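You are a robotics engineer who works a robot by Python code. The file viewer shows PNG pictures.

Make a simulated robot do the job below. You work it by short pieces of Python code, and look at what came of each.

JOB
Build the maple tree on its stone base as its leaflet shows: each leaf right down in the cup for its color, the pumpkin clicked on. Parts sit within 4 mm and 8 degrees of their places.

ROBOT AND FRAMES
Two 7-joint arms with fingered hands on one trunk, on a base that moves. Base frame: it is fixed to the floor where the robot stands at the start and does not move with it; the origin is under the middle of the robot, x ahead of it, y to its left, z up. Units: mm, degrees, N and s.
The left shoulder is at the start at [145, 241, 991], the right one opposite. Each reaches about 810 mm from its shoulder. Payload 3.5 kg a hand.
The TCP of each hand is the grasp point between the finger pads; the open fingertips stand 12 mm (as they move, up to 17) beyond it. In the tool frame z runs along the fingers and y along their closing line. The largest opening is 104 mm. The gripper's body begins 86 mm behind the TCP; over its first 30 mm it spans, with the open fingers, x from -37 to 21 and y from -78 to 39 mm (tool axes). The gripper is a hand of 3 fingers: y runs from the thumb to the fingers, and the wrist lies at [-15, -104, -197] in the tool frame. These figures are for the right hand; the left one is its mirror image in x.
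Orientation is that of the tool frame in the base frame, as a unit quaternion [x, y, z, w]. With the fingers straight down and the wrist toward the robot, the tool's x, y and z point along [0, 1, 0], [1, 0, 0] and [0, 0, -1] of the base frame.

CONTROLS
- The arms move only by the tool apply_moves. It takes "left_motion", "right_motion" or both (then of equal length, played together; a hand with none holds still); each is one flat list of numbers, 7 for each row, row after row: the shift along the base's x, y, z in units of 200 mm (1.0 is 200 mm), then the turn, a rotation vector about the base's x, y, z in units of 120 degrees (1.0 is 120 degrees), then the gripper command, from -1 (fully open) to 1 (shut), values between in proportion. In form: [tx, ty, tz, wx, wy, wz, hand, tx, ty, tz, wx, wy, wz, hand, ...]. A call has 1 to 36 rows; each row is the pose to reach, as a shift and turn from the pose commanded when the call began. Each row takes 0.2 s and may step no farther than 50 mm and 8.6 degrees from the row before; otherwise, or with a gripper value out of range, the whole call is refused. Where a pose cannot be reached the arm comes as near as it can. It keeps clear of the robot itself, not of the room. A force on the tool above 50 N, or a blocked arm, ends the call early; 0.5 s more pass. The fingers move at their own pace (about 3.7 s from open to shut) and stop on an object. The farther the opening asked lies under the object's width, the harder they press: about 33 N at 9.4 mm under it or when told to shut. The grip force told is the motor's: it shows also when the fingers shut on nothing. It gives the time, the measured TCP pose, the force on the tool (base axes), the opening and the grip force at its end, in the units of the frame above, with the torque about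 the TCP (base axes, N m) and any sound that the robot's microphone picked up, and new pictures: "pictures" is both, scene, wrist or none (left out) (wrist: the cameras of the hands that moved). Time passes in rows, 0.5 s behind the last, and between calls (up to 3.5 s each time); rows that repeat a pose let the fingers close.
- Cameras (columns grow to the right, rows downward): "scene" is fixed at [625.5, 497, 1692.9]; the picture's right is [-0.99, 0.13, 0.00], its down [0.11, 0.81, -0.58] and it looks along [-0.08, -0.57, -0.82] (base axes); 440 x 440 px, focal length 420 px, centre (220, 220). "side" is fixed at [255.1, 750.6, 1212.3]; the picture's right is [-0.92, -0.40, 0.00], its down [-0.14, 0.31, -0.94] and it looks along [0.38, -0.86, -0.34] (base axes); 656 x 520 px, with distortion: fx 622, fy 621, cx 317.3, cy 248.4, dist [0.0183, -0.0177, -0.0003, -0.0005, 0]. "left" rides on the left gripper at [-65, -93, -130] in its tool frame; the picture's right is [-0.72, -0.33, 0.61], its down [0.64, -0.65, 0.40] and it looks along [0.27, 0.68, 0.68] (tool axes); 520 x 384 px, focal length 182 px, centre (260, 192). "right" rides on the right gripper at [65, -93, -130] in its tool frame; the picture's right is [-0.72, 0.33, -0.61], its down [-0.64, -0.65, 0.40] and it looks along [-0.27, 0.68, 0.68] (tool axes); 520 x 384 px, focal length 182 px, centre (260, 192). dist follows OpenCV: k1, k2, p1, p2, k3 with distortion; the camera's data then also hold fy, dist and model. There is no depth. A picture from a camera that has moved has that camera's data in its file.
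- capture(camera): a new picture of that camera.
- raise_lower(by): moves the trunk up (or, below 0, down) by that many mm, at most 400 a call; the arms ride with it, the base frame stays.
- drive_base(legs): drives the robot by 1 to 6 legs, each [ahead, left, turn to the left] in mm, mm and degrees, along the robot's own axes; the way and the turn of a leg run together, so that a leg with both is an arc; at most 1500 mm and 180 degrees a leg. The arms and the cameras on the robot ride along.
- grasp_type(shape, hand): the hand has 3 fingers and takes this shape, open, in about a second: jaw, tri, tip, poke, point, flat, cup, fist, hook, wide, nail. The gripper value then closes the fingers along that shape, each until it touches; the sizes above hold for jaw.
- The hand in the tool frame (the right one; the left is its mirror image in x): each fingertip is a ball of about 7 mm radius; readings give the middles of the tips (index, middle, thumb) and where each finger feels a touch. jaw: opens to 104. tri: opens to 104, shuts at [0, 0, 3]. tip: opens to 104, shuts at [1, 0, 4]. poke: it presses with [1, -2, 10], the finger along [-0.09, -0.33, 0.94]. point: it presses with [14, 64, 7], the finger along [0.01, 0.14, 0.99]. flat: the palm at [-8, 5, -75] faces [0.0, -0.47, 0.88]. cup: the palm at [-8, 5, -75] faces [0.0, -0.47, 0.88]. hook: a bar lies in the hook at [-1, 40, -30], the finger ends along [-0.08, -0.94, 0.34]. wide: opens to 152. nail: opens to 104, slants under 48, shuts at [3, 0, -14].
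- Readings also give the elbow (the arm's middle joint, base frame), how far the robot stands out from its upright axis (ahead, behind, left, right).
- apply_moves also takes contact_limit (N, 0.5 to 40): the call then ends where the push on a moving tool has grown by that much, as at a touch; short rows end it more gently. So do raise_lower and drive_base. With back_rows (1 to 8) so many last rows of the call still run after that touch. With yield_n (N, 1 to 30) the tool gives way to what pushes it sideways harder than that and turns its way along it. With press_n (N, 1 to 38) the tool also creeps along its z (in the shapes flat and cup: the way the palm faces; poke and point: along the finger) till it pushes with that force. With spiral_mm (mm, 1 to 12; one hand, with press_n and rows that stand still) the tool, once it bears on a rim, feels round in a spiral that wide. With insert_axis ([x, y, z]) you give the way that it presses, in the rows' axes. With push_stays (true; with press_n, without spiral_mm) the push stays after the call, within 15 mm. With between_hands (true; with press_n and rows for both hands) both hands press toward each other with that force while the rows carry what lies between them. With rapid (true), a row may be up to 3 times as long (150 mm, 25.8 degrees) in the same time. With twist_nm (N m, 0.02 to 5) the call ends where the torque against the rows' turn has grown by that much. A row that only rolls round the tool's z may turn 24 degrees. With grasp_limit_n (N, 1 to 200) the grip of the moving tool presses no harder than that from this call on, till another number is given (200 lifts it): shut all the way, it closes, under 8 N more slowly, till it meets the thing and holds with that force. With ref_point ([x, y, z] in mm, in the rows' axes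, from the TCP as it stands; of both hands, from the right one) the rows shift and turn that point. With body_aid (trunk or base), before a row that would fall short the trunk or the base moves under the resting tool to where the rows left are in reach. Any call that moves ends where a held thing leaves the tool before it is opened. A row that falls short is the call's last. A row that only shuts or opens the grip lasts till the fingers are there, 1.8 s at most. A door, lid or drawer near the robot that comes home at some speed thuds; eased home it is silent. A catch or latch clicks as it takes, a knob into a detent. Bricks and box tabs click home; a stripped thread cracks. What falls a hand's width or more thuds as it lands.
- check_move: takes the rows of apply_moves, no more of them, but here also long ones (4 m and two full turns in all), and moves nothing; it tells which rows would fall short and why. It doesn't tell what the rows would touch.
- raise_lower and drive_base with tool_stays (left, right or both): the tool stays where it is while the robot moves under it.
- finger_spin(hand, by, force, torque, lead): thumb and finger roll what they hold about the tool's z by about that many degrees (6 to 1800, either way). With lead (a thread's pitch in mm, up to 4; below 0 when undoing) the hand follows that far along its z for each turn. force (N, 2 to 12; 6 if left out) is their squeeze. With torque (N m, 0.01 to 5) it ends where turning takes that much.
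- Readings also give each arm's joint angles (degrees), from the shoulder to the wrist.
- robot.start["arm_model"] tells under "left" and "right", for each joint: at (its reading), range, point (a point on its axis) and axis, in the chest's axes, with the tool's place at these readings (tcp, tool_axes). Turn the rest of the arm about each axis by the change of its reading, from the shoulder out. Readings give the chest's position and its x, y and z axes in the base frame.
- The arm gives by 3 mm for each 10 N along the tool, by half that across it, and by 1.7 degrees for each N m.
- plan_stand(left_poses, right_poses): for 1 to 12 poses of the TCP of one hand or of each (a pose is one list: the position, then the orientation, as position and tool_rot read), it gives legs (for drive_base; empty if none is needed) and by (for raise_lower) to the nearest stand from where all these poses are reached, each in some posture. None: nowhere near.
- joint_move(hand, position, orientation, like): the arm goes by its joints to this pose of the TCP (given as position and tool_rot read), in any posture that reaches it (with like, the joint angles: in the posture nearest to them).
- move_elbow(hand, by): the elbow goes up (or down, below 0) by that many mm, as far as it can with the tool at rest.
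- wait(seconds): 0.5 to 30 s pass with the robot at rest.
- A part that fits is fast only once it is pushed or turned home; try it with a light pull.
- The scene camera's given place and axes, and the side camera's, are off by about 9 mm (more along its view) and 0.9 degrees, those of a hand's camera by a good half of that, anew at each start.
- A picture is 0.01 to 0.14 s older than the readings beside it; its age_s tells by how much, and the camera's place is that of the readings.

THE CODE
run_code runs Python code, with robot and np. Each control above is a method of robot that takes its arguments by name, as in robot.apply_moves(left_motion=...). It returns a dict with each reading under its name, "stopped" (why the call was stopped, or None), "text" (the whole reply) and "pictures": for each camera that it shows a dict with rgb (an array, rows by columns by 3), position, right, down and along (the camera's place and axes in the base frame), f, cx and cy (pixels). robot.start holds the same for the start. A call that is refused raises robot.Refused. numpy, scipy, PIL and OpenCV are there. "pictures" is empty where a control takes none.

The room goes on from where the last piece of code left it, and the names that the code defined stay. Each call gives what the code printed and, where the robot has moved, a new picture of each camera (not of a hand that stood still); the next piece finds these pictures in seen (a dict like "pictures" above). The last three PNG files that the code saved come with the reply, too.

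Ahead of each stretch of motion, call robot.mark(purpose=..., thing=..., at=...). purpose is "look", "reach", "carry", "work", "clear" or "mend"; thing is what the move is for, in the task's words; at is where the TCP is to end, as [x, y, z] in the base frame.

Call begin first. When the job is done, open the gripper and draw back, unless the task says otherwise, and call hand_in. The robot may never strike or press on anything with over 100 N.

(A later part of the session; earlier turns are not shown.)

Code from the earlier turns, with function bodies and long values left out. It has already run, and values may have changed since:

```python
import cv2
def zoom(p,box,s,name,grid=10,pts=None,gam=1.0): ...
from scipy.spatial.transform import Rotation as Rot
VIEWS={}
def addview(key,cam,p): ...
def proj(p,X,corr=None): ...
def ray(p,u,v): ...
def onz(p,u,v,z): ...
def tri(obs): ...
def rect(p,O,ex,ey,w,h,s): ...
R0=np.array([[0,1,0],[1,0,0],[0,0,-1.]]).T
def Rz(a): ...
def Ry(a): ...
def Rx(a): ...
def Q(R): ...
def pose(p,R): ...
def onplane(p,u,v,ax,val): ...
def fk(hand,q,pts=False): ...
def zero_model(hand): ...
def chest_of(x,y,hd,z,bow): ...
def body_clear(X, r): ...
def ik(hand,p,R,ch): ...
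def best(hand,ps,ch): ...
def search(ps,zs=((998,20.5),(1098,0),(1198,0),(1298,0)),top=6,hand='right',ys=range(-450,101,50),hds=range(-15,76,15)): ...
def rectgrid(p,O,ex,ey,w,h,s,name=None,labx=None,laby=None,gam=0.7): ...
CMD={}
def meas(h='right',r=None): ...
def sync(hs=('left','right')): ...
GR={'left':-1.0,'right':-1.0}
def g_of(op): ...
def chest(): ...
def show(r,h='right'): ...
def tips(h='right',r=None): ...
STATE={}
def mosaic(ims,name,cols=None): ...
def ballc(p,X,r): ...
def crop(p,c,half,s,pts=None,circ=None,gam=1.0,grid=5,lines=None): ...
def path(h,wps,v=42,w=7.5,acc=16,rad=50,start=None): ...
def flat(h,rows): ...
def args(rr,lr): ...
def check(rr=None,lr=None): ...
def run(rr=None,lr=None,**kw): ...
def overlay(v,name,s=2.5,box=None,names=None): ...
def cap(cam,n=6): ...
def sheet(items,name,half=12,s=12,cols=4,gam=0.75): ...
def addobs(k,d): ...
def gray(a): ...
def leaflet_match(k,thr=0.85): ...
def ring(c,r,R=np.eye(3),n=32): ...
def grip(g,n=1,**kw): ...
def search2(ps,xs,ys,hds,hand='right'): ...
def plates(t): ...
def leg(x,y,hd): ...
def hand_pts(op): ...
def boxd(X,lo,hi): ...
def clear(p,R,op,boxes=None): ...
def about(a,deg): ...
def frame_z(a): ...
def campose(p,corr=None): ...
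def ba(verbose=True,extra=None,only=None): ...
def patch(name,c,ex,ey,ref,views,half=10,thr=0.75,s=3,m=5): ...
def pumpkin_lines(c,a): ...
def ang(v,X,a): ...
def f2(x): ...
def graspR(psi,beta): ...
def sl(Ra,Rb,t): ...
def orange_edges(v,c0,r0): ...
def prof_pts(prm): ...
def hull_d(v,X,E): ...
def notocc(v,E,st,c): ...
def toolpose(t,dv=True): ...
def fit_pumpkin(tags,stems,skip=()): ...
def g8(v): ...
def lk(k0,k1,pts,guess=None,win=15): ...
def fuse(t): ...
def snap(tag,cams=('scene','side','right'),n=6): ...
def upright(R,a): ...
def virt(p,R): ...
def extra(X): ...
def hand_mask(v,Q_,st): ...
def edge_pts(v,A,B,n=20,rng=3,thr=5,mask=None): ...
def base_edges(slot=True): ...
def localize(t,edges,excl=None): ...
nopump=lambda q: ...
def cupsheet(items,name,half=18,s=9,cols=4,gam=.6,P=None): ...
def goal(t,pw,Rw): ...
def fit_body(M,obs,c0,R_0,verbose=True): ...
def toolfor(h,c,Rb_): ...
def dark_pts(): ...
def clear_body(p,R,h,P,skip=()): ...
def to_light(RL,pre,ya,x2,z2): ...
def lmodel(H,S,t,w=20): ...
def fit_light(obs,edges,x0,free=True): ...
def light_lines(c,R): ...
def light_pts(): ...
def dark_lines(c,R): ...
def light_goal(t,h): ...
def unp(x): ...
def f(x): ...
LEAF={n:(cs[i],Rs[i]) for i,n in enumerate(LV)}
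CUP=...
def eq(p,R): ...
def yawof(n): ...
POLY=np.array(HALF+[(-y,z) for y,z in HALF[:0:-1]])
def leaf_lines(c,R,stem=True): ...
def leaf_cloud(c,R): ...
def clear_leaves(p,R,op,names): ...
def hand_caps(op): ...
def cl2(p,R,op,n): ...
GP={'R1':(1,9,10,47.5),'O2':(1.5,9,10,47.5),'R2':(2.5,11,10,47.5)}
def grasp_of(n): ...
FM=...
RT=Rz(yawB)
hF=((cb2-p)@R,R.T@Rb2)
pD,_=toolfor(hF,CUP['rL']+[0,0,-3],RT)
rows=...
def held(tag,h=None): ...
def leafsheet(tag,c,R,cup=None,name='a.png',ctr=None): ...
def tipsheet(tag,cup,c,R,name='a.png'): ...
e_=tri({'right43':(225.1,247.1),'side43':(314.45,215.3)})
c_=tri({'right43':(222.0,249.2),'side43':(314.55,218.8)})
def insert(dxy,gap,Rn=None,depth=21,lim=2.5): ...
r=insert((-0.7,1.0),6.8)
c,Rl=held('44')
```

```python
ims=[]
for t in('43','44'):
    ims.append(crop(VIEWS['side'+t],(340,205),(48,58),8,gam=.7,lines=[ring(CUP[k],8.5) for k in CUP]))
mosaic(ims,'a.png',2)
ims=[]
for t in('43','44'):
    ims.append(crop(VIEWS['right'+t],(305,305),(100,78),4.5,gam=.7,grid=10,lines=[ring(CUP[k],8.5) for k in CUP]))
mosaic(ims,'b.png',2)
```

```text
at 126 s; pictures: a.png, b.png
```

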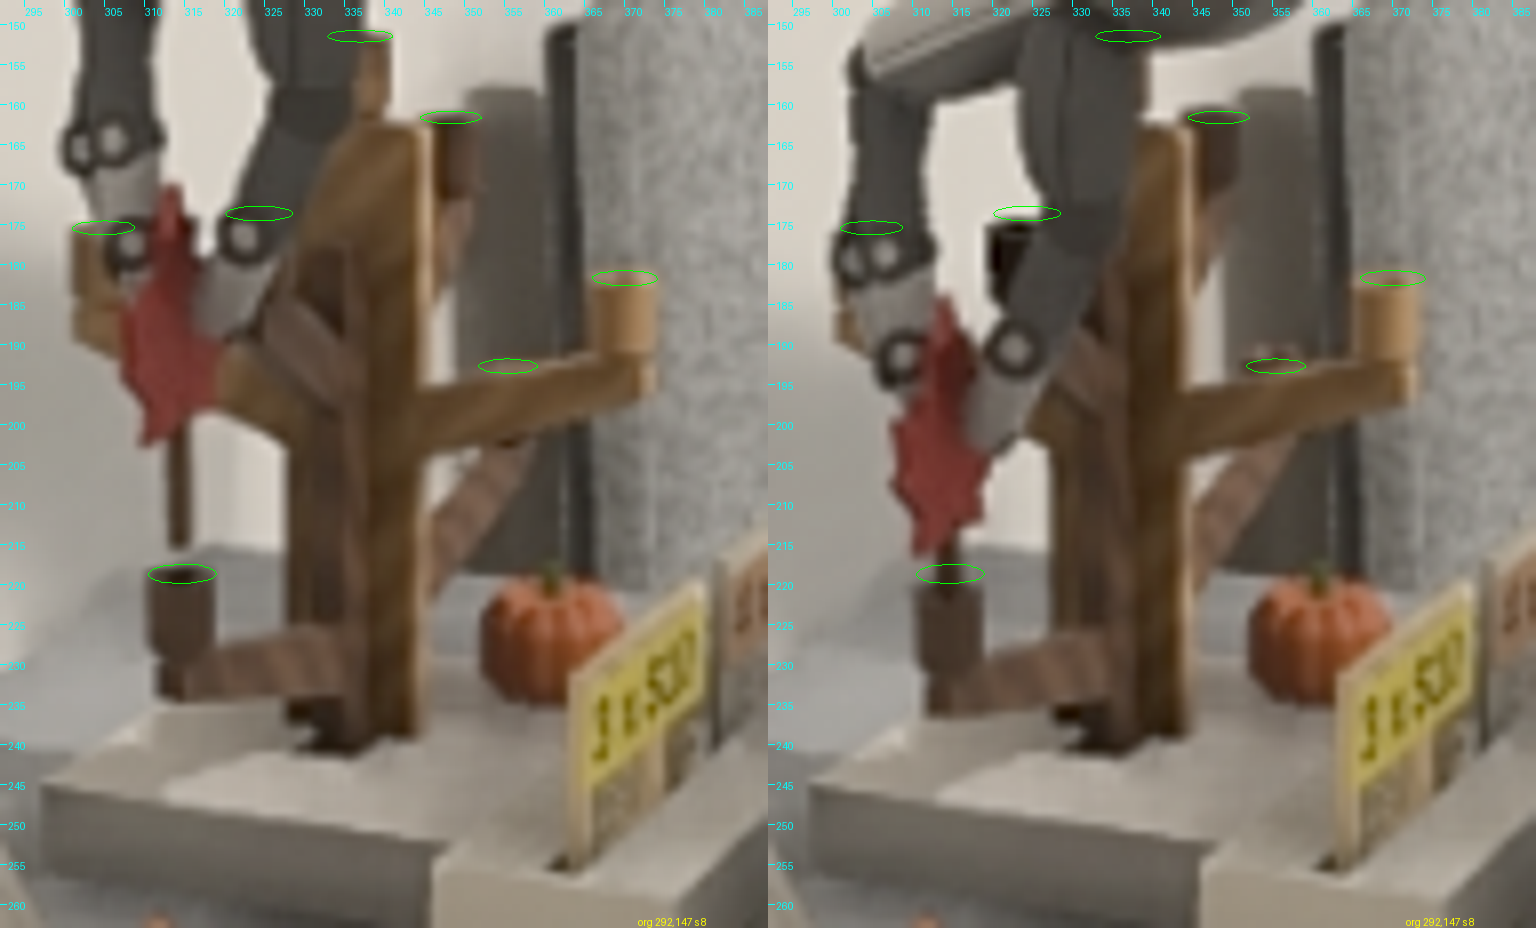

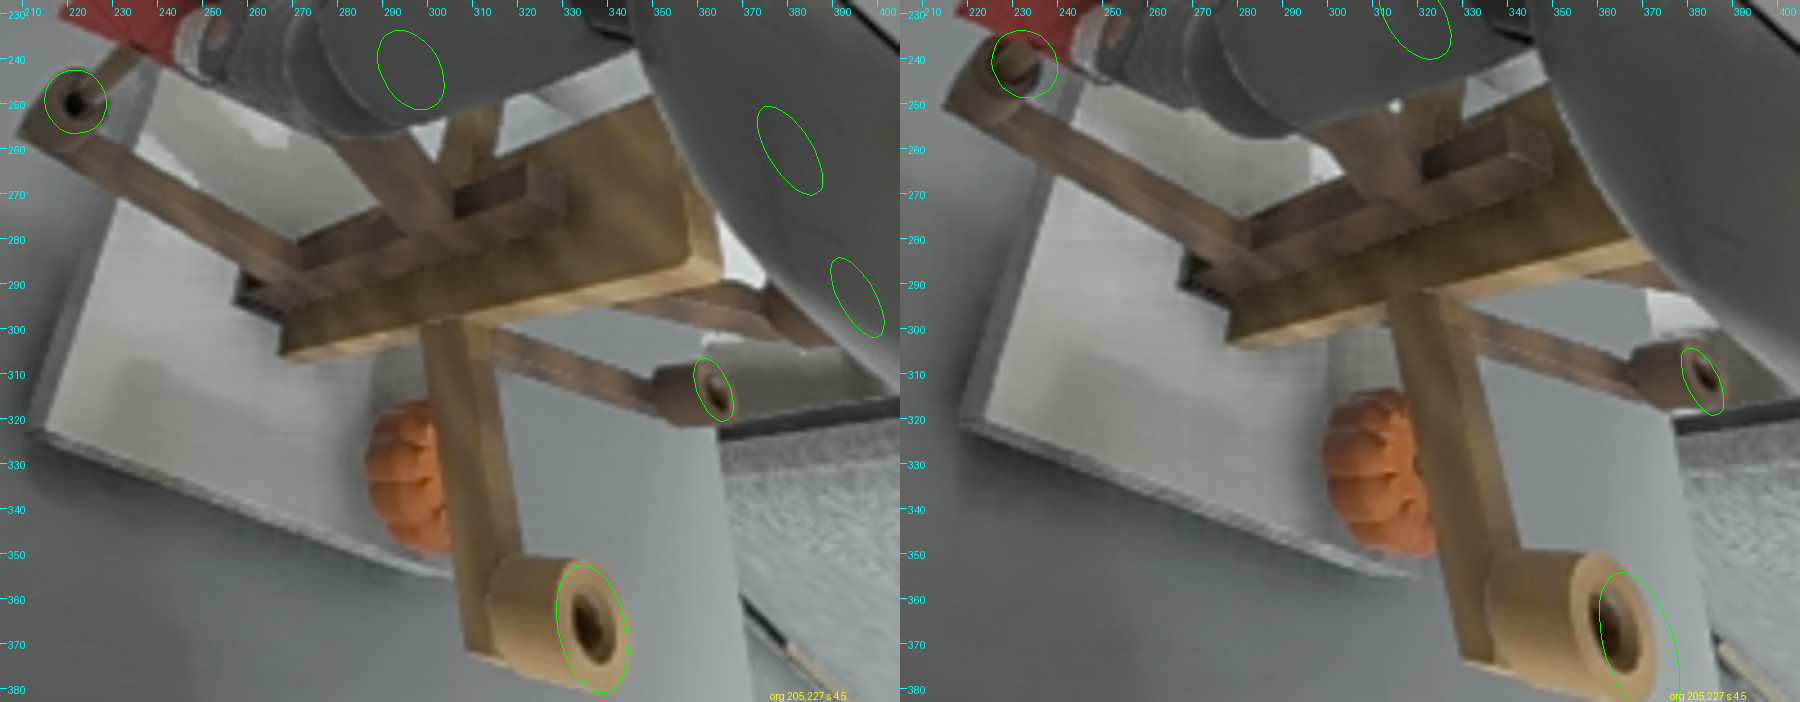

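```python
p,R=CMD['right']
robot.mark(purpose='clear',thing='red leaf',at=[float(x) for x in (p+[0,-1,4]).round(0)])
g16=g_of(16); print(g16,g_of(14))
r=run([(p+[0,-.5,2],R,1.0),(p+[0,-1.1,4],R,1.0),(p+[0,-1.1,4],R,g_of(14))])
snap('45')
ims=[]
for t in('43','45'):
    ims.append(crop(VIEWS['side'+t],(340,205),(48,58),8,gam=.7,lines=[ring(CUP[k],8.5) for k in CUP]))
mosaic(ims,'b.png',2)
crop(VIEWS['right45'],(305,290),(100,92),5,gam=.7,grid=10,lines=[ring(CUP[k],8.5) for k in CUP]).save('c.png')
leafsheet('45',CUP['rL']+[0,0,-2.5],RT,'rL')
```

```text
0.6923076923076923 0.7307692307692308
t 128.0 stopped None 
  right [ 740.6 -357.5  899. ] rot [10.88 -2.6  -6.9 ] F [0.0, 0.5, 0.9] M [-0.02, -0.02, 0.03] open 12.8 grip 0.1
  q [60.9, 58.6, -58.1, 88.2, 37.4, -66.3, 78.2] elbow [458.5, -622.3, 1099.7] tips [[5.5, 15.5, 3.8], [-10.6, 14.0, 4.6], [0.3, -15.2, 3.4]]
   right joints allow a turn about the tool's z of : [90.0, -50.0]
  err right [-0.51 -1.   -0.45]
at 128 s; pictures: scene, right, side, b.png, c.png, a.png
```

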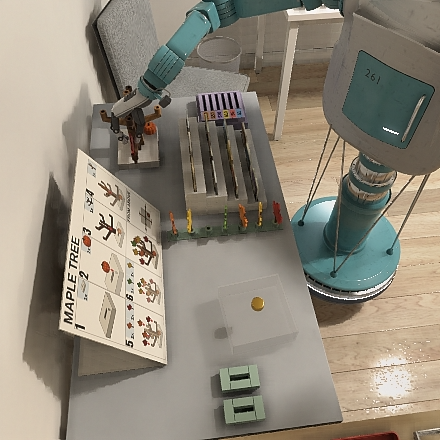

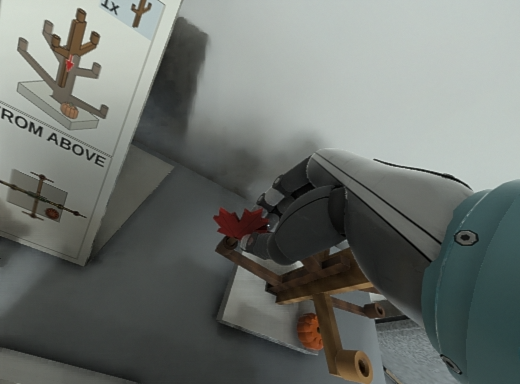

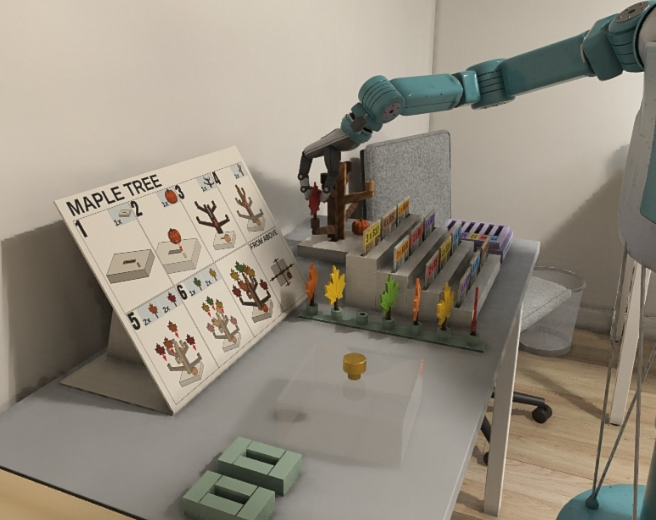

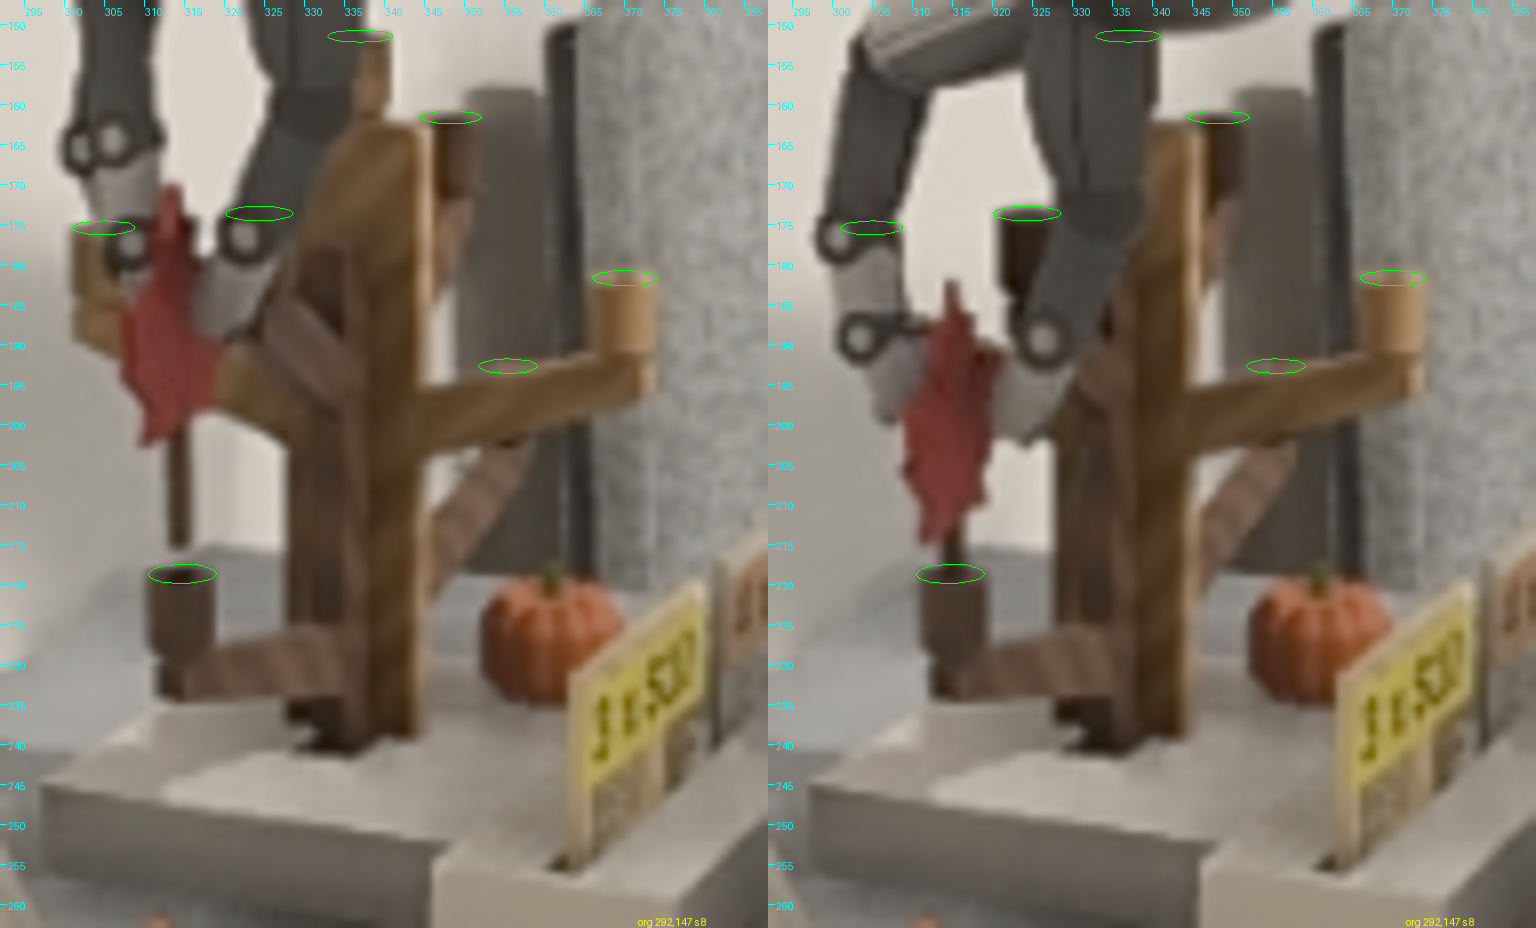

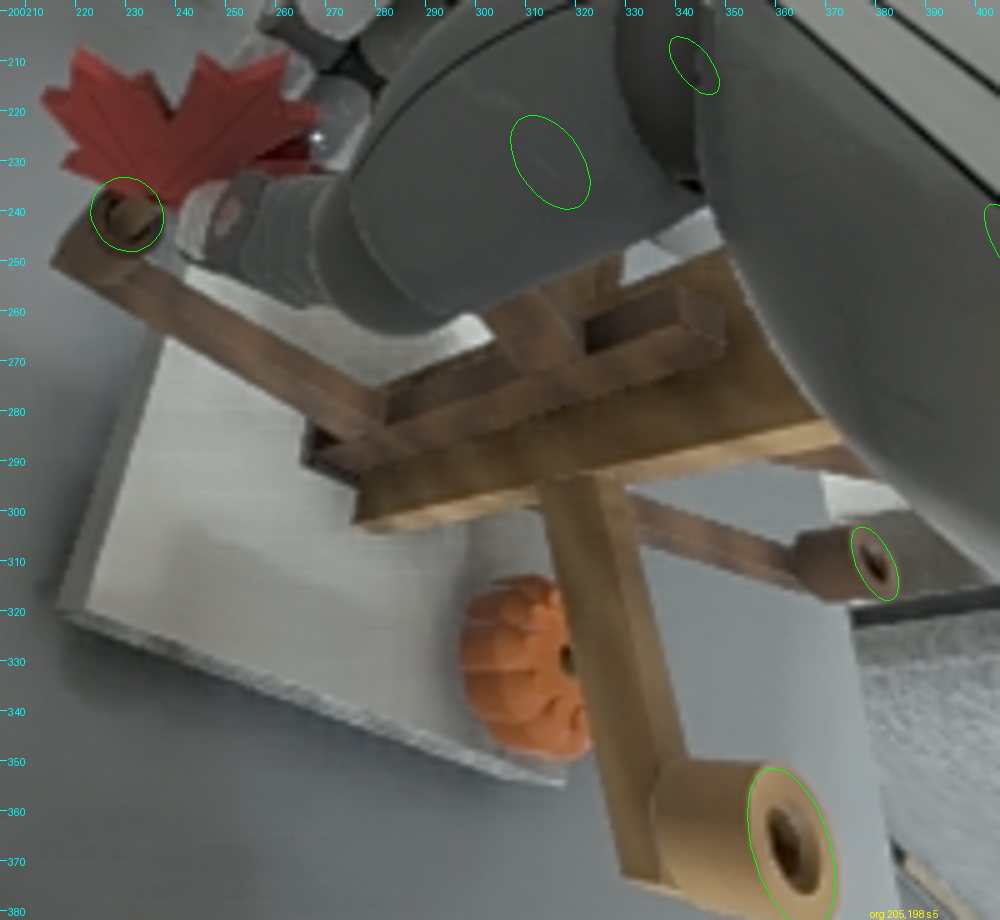

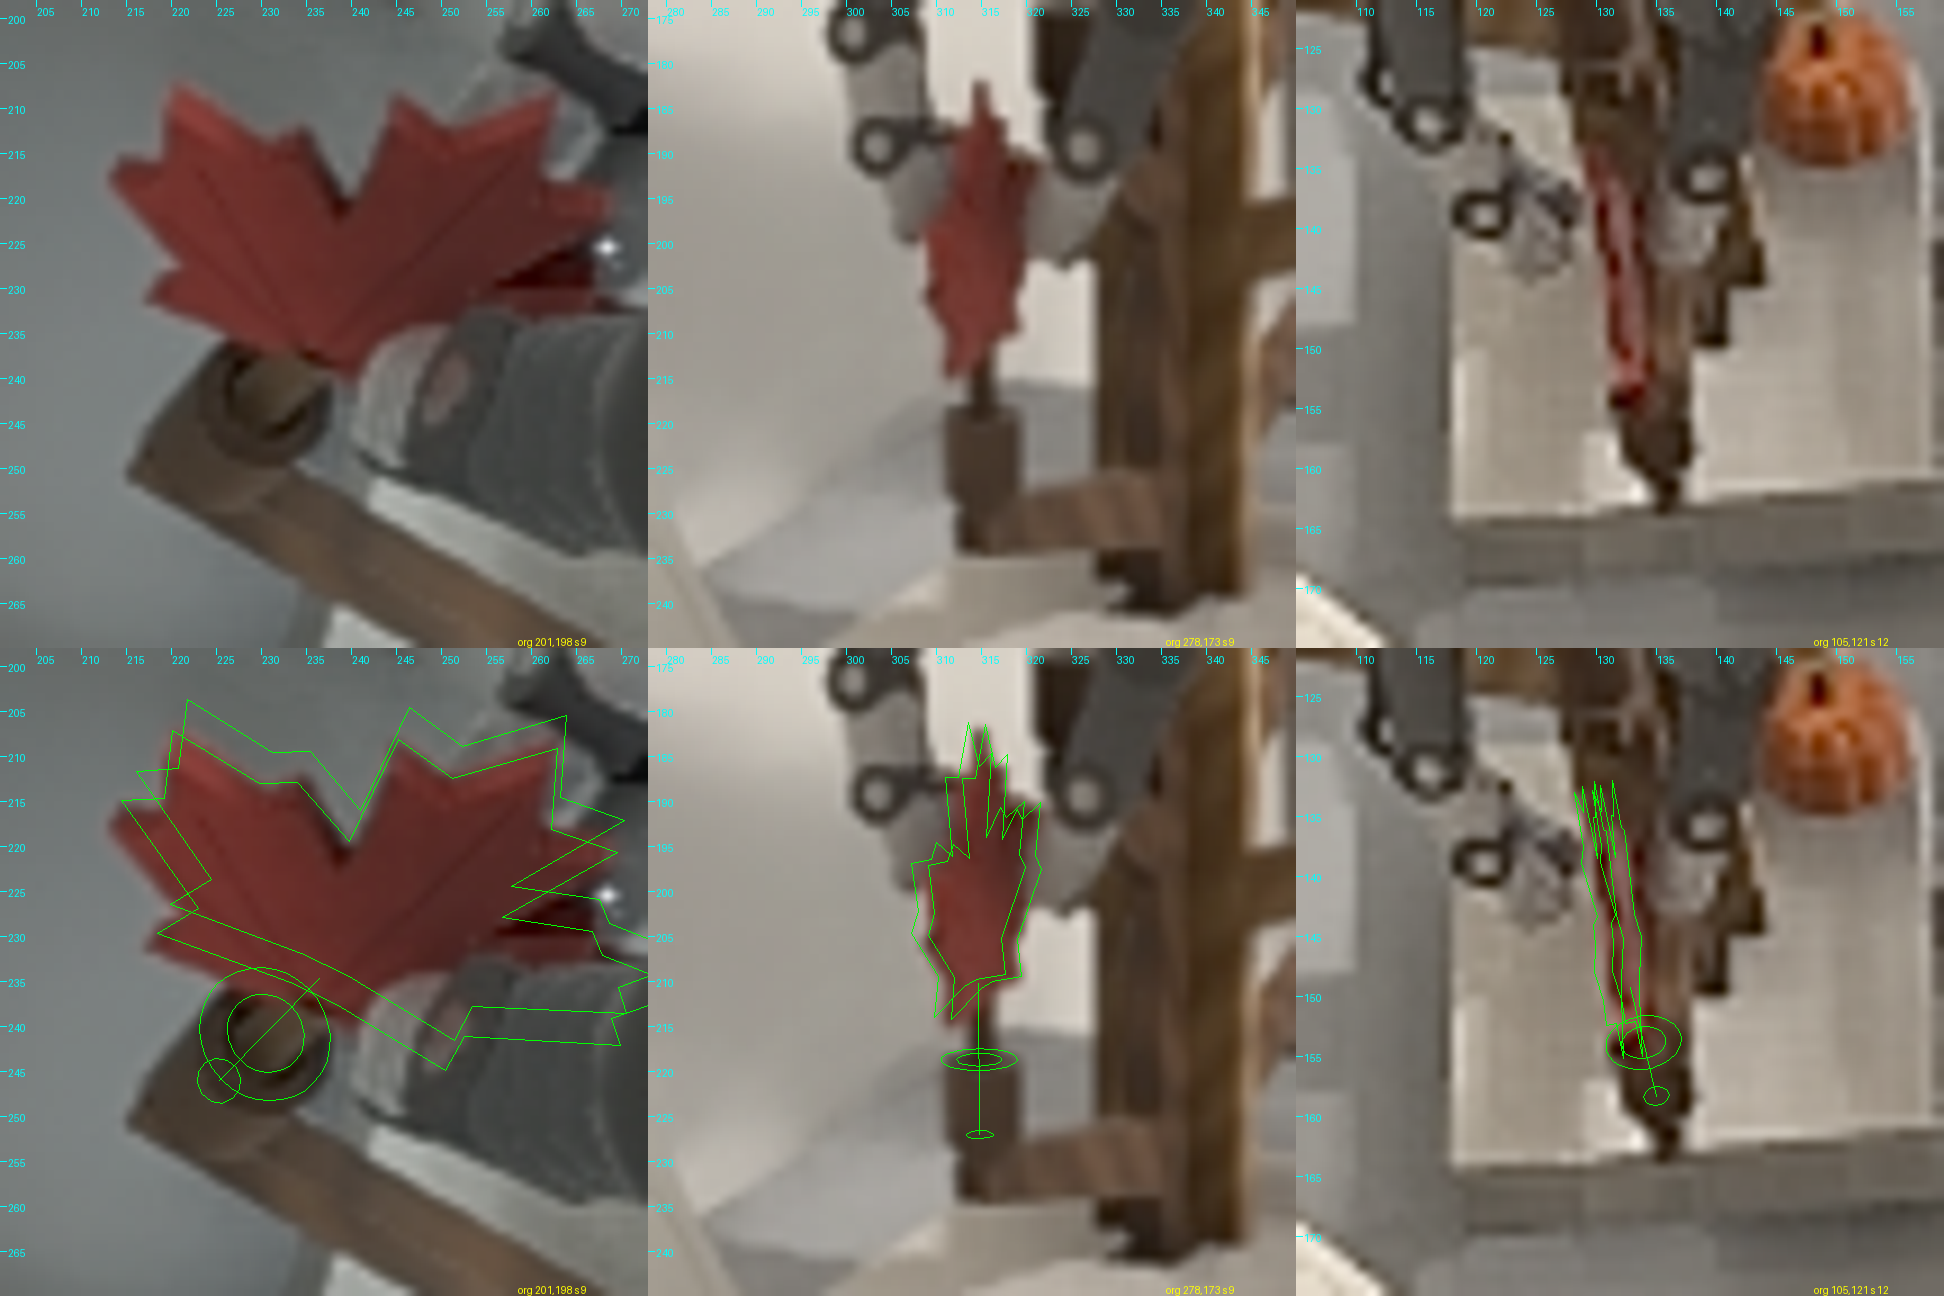

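```python
cR1,RR1=fit_body(FM,{'right45':{'tipf':(261.2,211.5),'A':(219.8,210.8),'B':(213.2,218),'C':(217.2,231.4),'D':(244.2,212)},'side45':{'tip':(314.8,181.6),'C':(312.4,215)}},CUP['rL'],RT)
print(cR1-CUP['rL'])
print(GP); print({k:(v[0].round(1),Rot.from_matrix(v[1]).as_euler('ZYX',degrees=True).round(1)) for k,v in LEAF.items()})
print([k for k in VIEWS if k[-2:] in('38','39','40','41')])
```

```text
body [ 740.82 -346.94  850.17] euler zyx [ 3.78 -1.24  0.29] res [ 0.6  0.2 -1.1 -0.1 -0.1  0.1  0.3  0.   0.  -1.   0.3  0.8 -0.   0.1]
[ 0.41  0.34 -3.94]
{'R1': (1, 9, 10, 47.5), 'O2': (1.5, 9, 10, 47.5), 'R2': (2.5, 11, 10, 47.5)}
{'O1': (array([ 653.4, -133.9,  769.5]), array([ 7.8, -0.3,  0.4])), 'Y1': (array([ 608.2, -133.3,  769.5]), array([-10.4,  -0.1,  -0.1])), 'R1': (array([ 563. , -132.7,  769.5]), array([ 6.5,  0.2, -0.2])), 'G': (array([ 517.7, -132.1,  769.5]), array([-10. ,   0.3,  -0.6])), 'O2': (array([ 472.5, -131.5,  769.5]), array([ 7.6,  0.7, -0.2])), 'Y2': (array([ 427.3, -130.9,  769.5]), array([-9.9,  0.9, -0.3])), 'R2': (array([ 382.1, -130.4,  769.5]), array([9. , 0.9, 0.1]))}
['scene38', 'side38', 'right38', 'scene39', 'side39', 'right39', 'side40', 'right40', 'scene41', 'side41', 'right41']
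at 128 s; pictures: none, as the robot has not moved
```

```python
def gpose(n,yw,roll,pitch,ox,hz,oy=0):
    R=Rz(yw)@Ry(pitch)@Rx(roll)@R0
    return LEAF[n][0]+LEAF[n][1]@[0,0,hz]-Rz(yw)@R0@[ox,-.5+oy,0],R
def contacts(n,p,R):
    c,Rl=LEAF[n]; out=[]
    for t in([6,7,4.5],[-11,8,4],[0,-9,3.3]):
        q=(p+R@t-c)@Rl; out.append(round(cv2.pointPolygonTest(POLY.astype(np.float32),(float(q[1]),float(q[2])),True),1))
    return out
CL={n:leaf_cloud(*LEAF[n]) for n in LEAF}
p,R=grasp_of('R1'); print('R1 as done',cl2(p,R,14,'Y1'),cl2(p,R,14,'G'),contacts('R1',p,R))
for t in('40','41'):
    p,R=toolpose(t); print(t,p,STATE[t]['right_opening'],cl2(p,R,STATE[t]['right_opening'],'Y1'))
for n,nb in(('R2',['Y2']),('O2',['G','Y2'])):
  for (yw,roll,ox,hz) in((2.5,11,10,47.5),(5,0,-2.5,50),(5,0,-2.5,62),(5,0,-2.5,66),(5,0,-2.5,68),(5,0,10,48),(5,5,10,48)):
    for pitch in(0,-3,-6,-10):
        p,R=gpose(n,yw,roll,pitch,ox,hz)
        print(n,yw,roll,ox,hz,pitch,[round(cl2(p,R,13,k),1) for k in nb],contacts(n,p,R))
```

```text
R1 as done 2.6514312992246394 10.080621695798822 [8.5, 6.0, 6.8]
40 [ 563.13 -144.22  817.55] 13.2 3.0418014199409162
41 [ 563.25 -144.11  817.51] 0.0 6.287162954496008
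R2 2.5 11 10 47.5 0 [2.6] [8.3, 6.3, 6.9]
R2 2.5 11 10 47.5 -3 [3.4] [8.0, 6.2, 7.4]
R2 2.5 11 10 47.5 -6 [4.5] [7.7, 6.1, 7.8]
R2 2.5 11 10 47.5 -10 [6.0] [7.3, 6.0, 8.4]
R2 5 0 -2.5 50 0 [-5.2] [5.5, 4.9, 7.4]
R2 5 0 -2.5 50 -3 [-3.3] [5.1, 4.4, 7.7]
R2 5 0 -2.5 50 -6 [-1.0] [4.8, 4.0, 8.0]
R2 5 0 -2.5 50 -10 [2.3] [4.2, 3.4, 8.4]
R2 5 0 -2.5 62 0 [1.5] [2.1, 1.1, 7.1]
R2 5 0 -2.5 62 -3 [3.4] [2.2, 1.1, 7.0]
R2 5 0 -2.5 62 -6 [5.4] [2.3, 1.2, 6.9]
R2 5 0 -2.5 62 -10 [8.0] [2.4, 1.3, 6.9]
R2 5 0 -2.5 66 0 [3.8] [2.7, 1.7, 5.9]
R2 5 0 -2.5 66 -3 [5.8] [2.8, 1.8, 6.4]
R2 5 0 -2.5 66 -6 [7.5] [2.9, 1.8, 6.8]
R2 5 0 -2.5 66 -10 [10.0] [3.0, 1.9, 7.4]
R2 5 0 -2.5 68 0 [5.1] [3.1, 2.0, 4.2]
R2 5 0 -2.5 68 -3 [6.8] [3.1, 2.1, 4.6]
R2 5 0 -2.5 68 -6 [8.6] [3.2, 2.1, 5.0]
R2 5 0 -2.5 68 -10 [10.9] [3.3, 2.2, 5.5]
R2 5 0 10 48 0 [-2.4] [8.6, 5.6, 6.4]
R2 5 0 10 48 -3 [-0.6] [8.3, 5.7, 6.9]
R2 5 0 10 48 -6 [1.1] [8.0, 5.8, 7.3]
R2 5 0 10 48 -10 [3.6] [7.5, 5.9, 7.9]
R2 5 5 10 48 0 [-1.1] [8.4, 5.8, 6.4]
R2 5 5 10 48 -3 [0.2] [8.1, 5.9, 6.9]
R2 5 5 10 48 -6 [1.7] [7.8, 5.9, 7.3]
R2 5 5 10 48 -10 [3.8] [7.3, 6.0, 7.9]
O2 2.5 11 10 47.5 0 [2.1, 10.9] [8.4, 6.5, 6.9]
O2 2.5 11 10 47.5 -3 [3.5, 9.2] [8.1, 6.4, 7.4]
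O2 2.5 11 10 47.5 -6 [4.4, 7.7] [7.8, 6.3, 7.8]
O2 2.5 11 10 47.5 -10 [5.8, 5.3] [7.4, 6.2, 8.4]
O2 5 0 -2.5 50 0 [-4.9, 5.6] [5.4, 4.9, 7.5]
O2 5 0 -2.5 50 -3 [-3.3, 3.1] [5.1, 4.5, 7.8]
O2 5 0 -2.5 50 -6 [-1.1, 0.3] [4.7, 4.1, 8.1]
O2 5 0 -2.5 50 -10 [2.0, -3.3] [4.2, 3.5, 8.5]
O2 5 0 -2.5 62 0 [1.2, 9.0] [1.9, 1.3, 7.2]
O2 5 0 -2.5 62 -3 [3.1, 7.4] [1.9, 1.3, 7.2]
O2 5 0 -2.5 62 -6 [5.1, 5.8] [2.0, 1.4, 7.1]
O2 5 0 -2.5 62 -10 [7.6, 3.4] [2.1, 1.5, 7.0]
O2 5 0 -2.5 66 0 [3.5, 10.0] [2.5, 1.9, 6.0]
O2 5 0 -2.5 66 -3 [5.4, 8.7] [2.6, 2.0, 6.4]
O2 5 0 -2.5 66 -6 [7.2, 7.3] [2.7, 2.0, 6.8]
O2 5 0 -2.5 66 -10 [9.6, 5.2] [2.8, 2.1, 7.4]
O2 5 0 -2.5 68 0 [4.7, 10.6] [2.8, 2.2, 4.3]
O2 5 0 -2.5 68 -3 [6.5, 9.4] [2.9, 2.3, 4.7]
O2 5 0 -2.5 68 -6 [8.3, 8.0] [3.0, 2.4, 5.0]
O2 5 0 -2.5 68 -10 [10.5, 6.1] [3.1, 2.4, 5.6]
O2 5 0 10 48 0 [-2.5, 9.4] [8.8, 5.7, 6.5]
O2 5 0 10 48 -3 [-0.8, 7.3] [8.5, 5.8, 6.9]
O2 5 0 10 48 -6 [0.8, 5.3] [8.1, 5.9, 7.4]
O2 5 0 10 48 -10 [3.3, 3.1] [7.7, 6.1, 8.0]
O2 5 5 10 48 0 [-1.1, 11.3] [8.5, 6.1, 6.4]
O2 5 5 10 48 -3 [0.2, 9.5] [8.2, 6.1, 6.9]
O2 5 5 10 48 -6 [1.5, 7.9] [7.9, 6.1, 7.4]
O2 5 5 10 48 -10 [3.6, 5.3] [7.5, 6.2, 7.9]
at 128 s; pictures: none, as the robot has not moved
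```

```python
ims=[]
for t in('39','40','41','42','45'):
    v=VIEWS['side'+t]; q=proj(v,LEAF['Y1'][0]+[-15,0,55]); p,R=toolpose(t); P,Rr,I=hand_pts(STATE[t]['right_opening']); X=p+P@R.T
    C=campose(v)[0]
    circ=[(proj(v,x),r*622/np.linalg.norm(x-C)) for x,r in list(zip(X,Rr))[:72:8]] if t in('40','41') else None
    ims.append(crop(v,q,(38,44),8,gam=.8,lines=[[LEAF['Y1'][0],LEAF['Y1'][0]+LEAF['Y1'][1]@[0,0,78.5]]],circ=circ))
    print(t,p,STATE[t]['right_opening'],STATE[t]['t'])
mosaic(ims,'a.png',3)
ims=[]
for t in('39','41','42','45'):
    v=VIEWS['scene'+t]; q=proj(v,LEAF['Y1'][0]+[-15,0,55])
    ims.append(crop(v,q,(30,34),8,gam=.8,lines=[[LEAF['Y1'][0],LEAF['Y1'][0]+LEAF['Y1'][1]@[0,0,78.5]]]))
mosaic(ims,'b.png',4)
```

```text
39 [ 563.14 -131.89  871.9 ] 13.2 116.1
40 [ 563.13 -144.22  817.55] 13.2 117.9
41 [ 563.25 -144.11  817.51] 0.0 119.2
42 [ 562.06 -143.35  957.28] 0.0 121.3
45 [ 740.19 -357.89  898.59] 12.8 128.0
at 128 s; pictures: a.png, b.png
```

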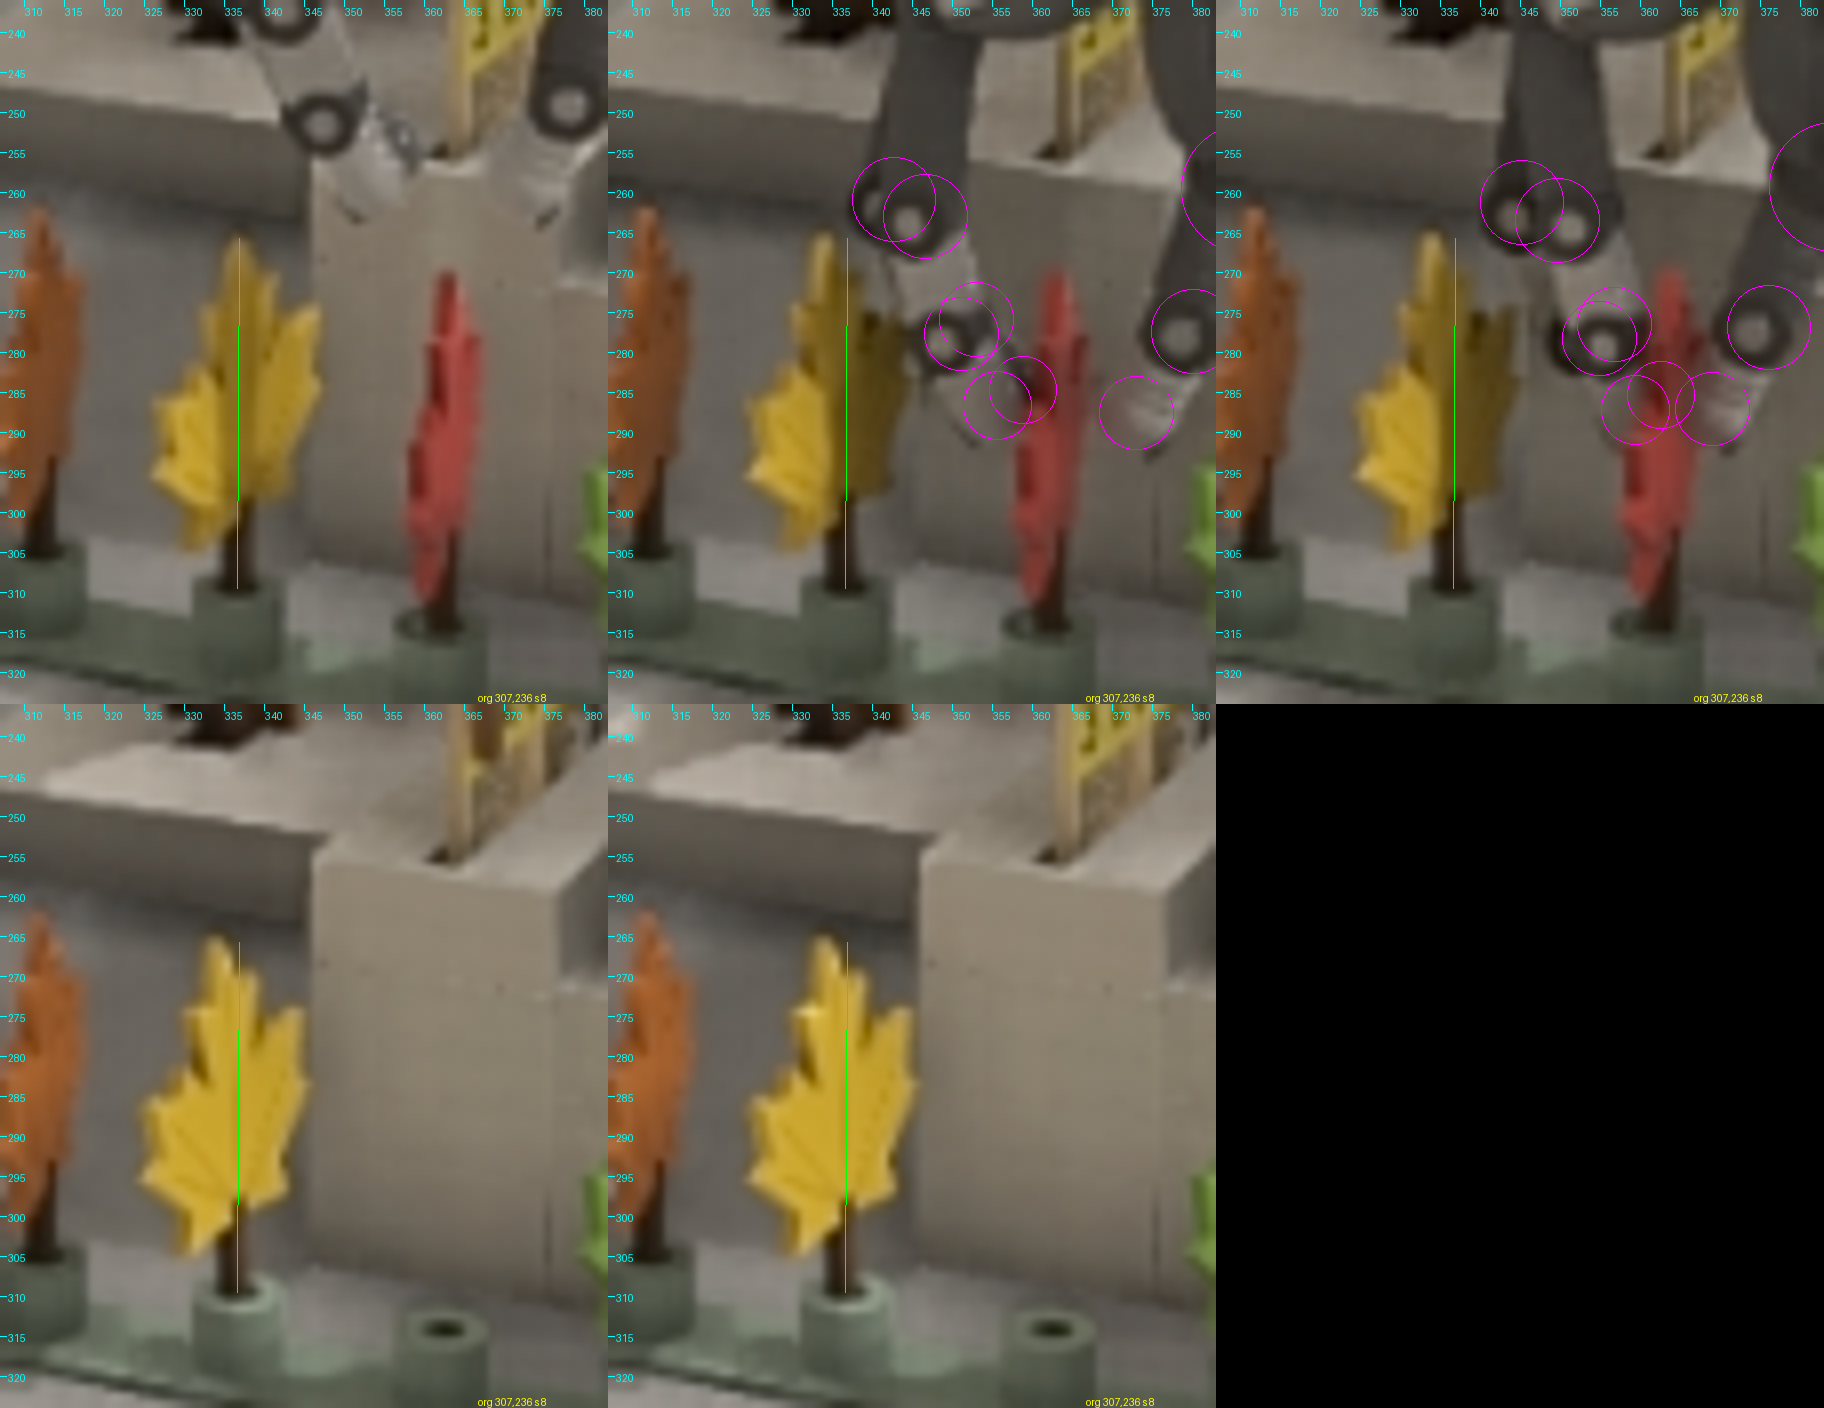

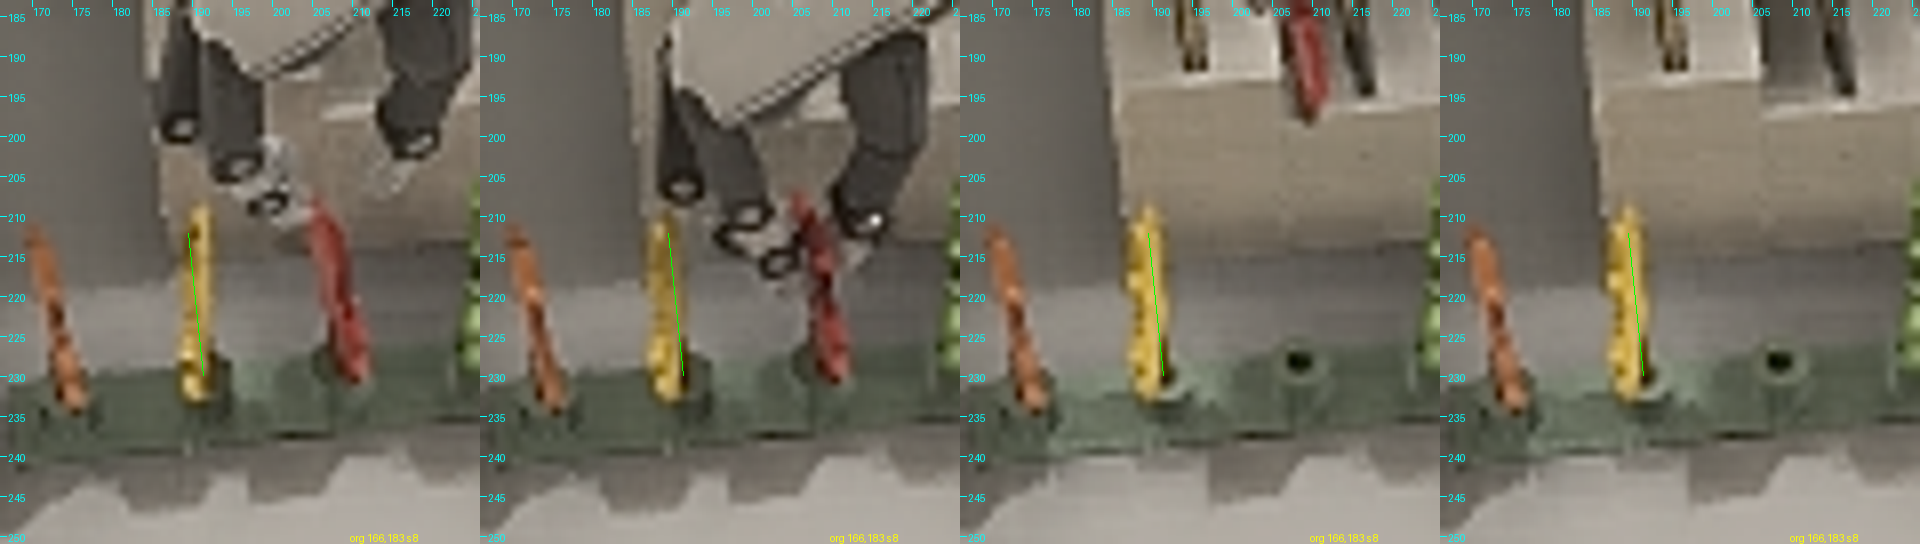

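```python
def hand_caps(op):
    h=op/2+7; k=op/13.
    I=[[6,h+k,4],[6.5,h+8.5+3*k,-9],[9.5,h*.8+19+4.5*k,-32.5],[13,26,-76]]; M=[[-11,h,4.5],[-11,h+12,-8.5],[-11.5,h*.7+35.5,-30.5],[-14,33,-78]]
    T=[[0,-h-1.5,3],[-.5,-h-11,-15.5],[-1,-h*.6-25,-46],[-2,-45,-92]]
    c=[(I[0],I[1],7),(I[1],I[2],7.5),(I[2],I[3],8.5),(M[0],M[1],7),(M[1],M[2],7.7),(M[2],M[3],8.7),(T[0],T[1],7.5),(T[1],T[2],8.5),(T[2],T[3],13)]
    c+=[([4,15,-88],[0,-60,-143],20),([-18,22,-88],[-25,-60,-143],20),([-15,-71,-153],[-15,-104,-197],45),([68,-101,-138],[30,-100,-170],20)]
    return [(np.array(a,float),np.array(b,float),r) for a,b,r in c]
HULL=cv2.convexHull(POLY.astype(np.float32))
GH=np.array([(0,y,z) for y in np.arange(-30,31,2) for z in np.arange(17,80,2) if cv2.pointPolygonTest(HULL,(float(y),float(z)),True)>-.5]+[(0,*q) for q in POLY])
CL={n:LEAF[n][0]+GH@LEAF[n][1].T for n in LEAF}
p,R=toolpose('40'); print(cl2(p,R,13.2,'Y1'))
import itertools
for n,nb in(('R2',['Y2']),('O2',['G','Y2'])):
    res=[]
    for dy,roll,pitch,ox,hz in itertools.product((0,-3),(0,6,12),(-5,-7),(-2.5,-2,8,10),(48,50,64,66,68)):
        p,R=gpose(n,yawof(n)+dy,roll,pitch,ox,hz); ct=contacts(n,p,R)
        if min(ct)<1.5: continue
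        res.append((round(min(cl2(p,R,13,k) for k in nb),1),dy,roll,pitch,ox,hz,ct))
    for q in sorted(res)[::-1][:14]: print(n,q)
    print([q for q in sorted(res)[::-1] if q[5]<55][:1])
    print([q for q in sorted(res)[::-1] if q[5]==66 and q[1]==0 and q[4]==-2.5])
```

```text
-1.9696258448054973
R2 (8.0, -3, 0, -7, -2, 68, [3.6, 1.8, 5.5])
R2 (7.8, -3, 0, -7, -2.5, 68, [3.1, 2.3, 5.2])
R2 (7.6, -3, 6, -7, -2, 68, [3.2, 2.1, 5.3])
R2 (7.4, -3, 6, -7, -2.5, 68, [2.8, 2.6, 5.0])
R2 (7.3, 0, 0, -7, -2, 68, [3.2, 2.3, 5.7])
R2 (7.3, 0, 0, -7, -2.5, 68, [2.7, 2.8, 5.4])
R2 (7.2, -3, 12, -7, -2, 68, [2.8, 2.5, 5.0])
R2 (7.1, -3, 12, -7, -2.5, 68, [2.5, 3.0, 4.8])
R2 (6.8, -3, 0, -7, -2, 66, [3.3, 1.5, 7.2])
R2 (6.7, 0, 6, -7, -2, 68, [2.8, 2.6, 5.5])
R2 (6.7, -3, 0, -5, -2, 68, [3.5, 1.8, 5.2])
R2 (6.7, -3, 0, -7, -2.5, 66, [2.8, 2.0, 7.0])
R2 (6.6, 0, 6, -7, -2.5, 68, [2.3, 3.0, 5.2])
R2 (6.6, -3, 6, -7, -2, 66, [2.9, 1.8, 7.0])
[(1.0, -3, 0, -7, 10, 50, [6.4, 6.0, 5.5])]
[(6.1, 0, 0, -7, -2.5, 66, [2.3, 2.4, 7.2]), (5.5, 0, 6, -7, -2.5, 66, [2.0, 2.7, 7.0]), (5.1, 0, 12, -7, -2.5, 66, [1.8, 3.1, 6.8]), (4.9, 0, 0, -5, -2.5, 66, [2.3, 2.4, 6.9]), (4.4, 0, 6, -5, -2.5, 66, [2.0, 2.7, 6.7]), (3.9, 0, 12, -5, -2.5, 66, [1.7, 3.1, 6.6])]
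O2 (7.7, -3, 6, -7, -2, 68, [3.2, 2.1, 5.2])
O2 (7.6, -3, 6, -7, -2.5, 68, [2.7, 2.6, 5.0])
O2 (7.6, -3, 0, -7, -2, 68, [3.6, 1.8, 5.4])
O2 (7.5, -3, 0, -7, -2.5, 68, [3.1, 2.3, 5.1])
O2 (7.3, 0, 0, -7, -2, 68, [3.1, 2.3, 5.7])
O2 (7.2, 0, 0, -7, -2.5, 68, [2.6, 2.8, 5.4])
O2 (7.1, -3, 12, -7, -2, 68, [2.7, 2.5, 5.0])
O2 (7.1, -3, 12, -7, -2.5, 68, [2.5, 3.0, 4.8])
O2 (6.8, 0, 6, -7, -2, 68, [2.8, 2.6, 5.4])
O2 (6.8, -3, 0, -5, -2, 68, [3.5, 1.8, 5.2])
O2 (6.8, -3, 0, -7, -2, 66, [3.2, 1.5, 7.1])
O2 (6.7, 0, 6, -7, -2.5, 68, [2.3, 3.1, 5.2])
O2 (6.7, -3, 6, -5, -2, 68, [3.2, 2.1, 4.9])
O2 (6.7, -3, 6, -7, -2, 66, [2.9, 1.8, 7.0])
[(1.1, -3, 0, -7, 10, 50, [6.5, 6.1, 5.5])]
[(6.0, 0, 0, -7, -2.5, 66, [2.3, 2.4, 7.1]), (5.6, 0, 6, -7, -2.5, 66, [2.0, 2.7, 7.0]), (5.2, 0, 12, -7, -2.5, 66, [1.7, 3.2, 6.8]), (4.8, 0, 0, -5, -2.5, 66, [2.3, 2.4, 6.8]), (4.5, 0, 6, -5, -2.5, 66, [2.0, 2.7, 6.7]), (4.0, 0, 12, -5, -2.5, 66, [1.7, 3.1, 6.5])]
at 128 s; pictures: none, as the robot has not moved
```

```python
PL={'rL':(cR1,RR1)}
pG,RG=gpose('R2',yawof('R2')-1.5,0,-6.5,-2.5,67); print(pG,contacts('R2',pG,RG),cl2(pG,RG,13,'Y2'))
p,R=CMD['right']
rows=path('right',[(p+[0,0,72],R,None),((560,-225,955),sl(R,RG,.55),None),(pG+[0,0,70],RG,None),(pG+[0,0,29],RG,None)],v=42,acc=14,rad=[24,80,35])
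def clp(p,R,op):
    P,Rr,I=hand_pts(op); X=np.array(p)+P@R.T
    return min((round(float((np.linalg.norm(X[:,None]-(c+GH@Rl.T),axis=2).min(1)-Rr).min()-2),1),k) for k,(c,Rl) in PL.items())
for q in rows: print(q[0].round(0),clear(q[0],q[1],13)[0],clp(q[0],q[1],13))
_=check(rows+[(pG,RG,GR['right'])])
```

```text
[ 383.32 -127.8   836.52] [2.7, 2.4, 6.1] 6.615232670298006
[ 741. -357.  907.] (11.8, 'dtop', 3) (3.4, 'rL')
[ 741. -357.  927.] (11.8, 'dtop', 3) (3.8, 'rL')
[ 739. -355.  960.] (18.9, 'dtop', 3) (22.0, 'rL')
[ 709. -334.  969.] (42.2, 'dtop', 3) (28.8, 'rL')
[ 677. -310.  966.] (70.2, 'dtop', 4) (53.6, 'rL')
[ 644. -286.  963.] (74.1, 'note3', 6) (83.8, 'rL')
[ 611. -262.  960.] (60.4, 'note3', 6) (114.3, 'rL')
[ 578. -239.  955.] (55.6, 'note3', 3) (146.1, 'rL')
[ 544. -218.  949.] (53.9, 'note3', 3) (179.7, 'rL')
[ 510. -198.  941.] (64.1, 'note2', 3) (215.0, 'rL')
[ 475. -178.  932.] (65.0, 'note2', 3) (251.4, 'rL')
[ 441. -159.  922.] (61.2, 'leaves', 6) (289.0, 'rL')
[ 406. -140.  912.] (51.3, 'leaves', 6) (327.4, 'rL')
[ 384. -128.  893.] (31.4, 'leaves', 6) (351.0, 'rL')
[ 383. -128.  873.] (11.4, 'leaves', 6) (351.3, 'rL')
[ 383. -128.  866.] (4.4, 'leaves', 6) (351.3, 'rL')
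rows 17 every row is in reach
right fingertips at the last pose, as now bent (base frame): [[398.0, -121.0, 834.0], [399.0, -138.0, 834.0], [369.0, -131.0, 832.0]]
at 128 s; pictures: scene, side
```

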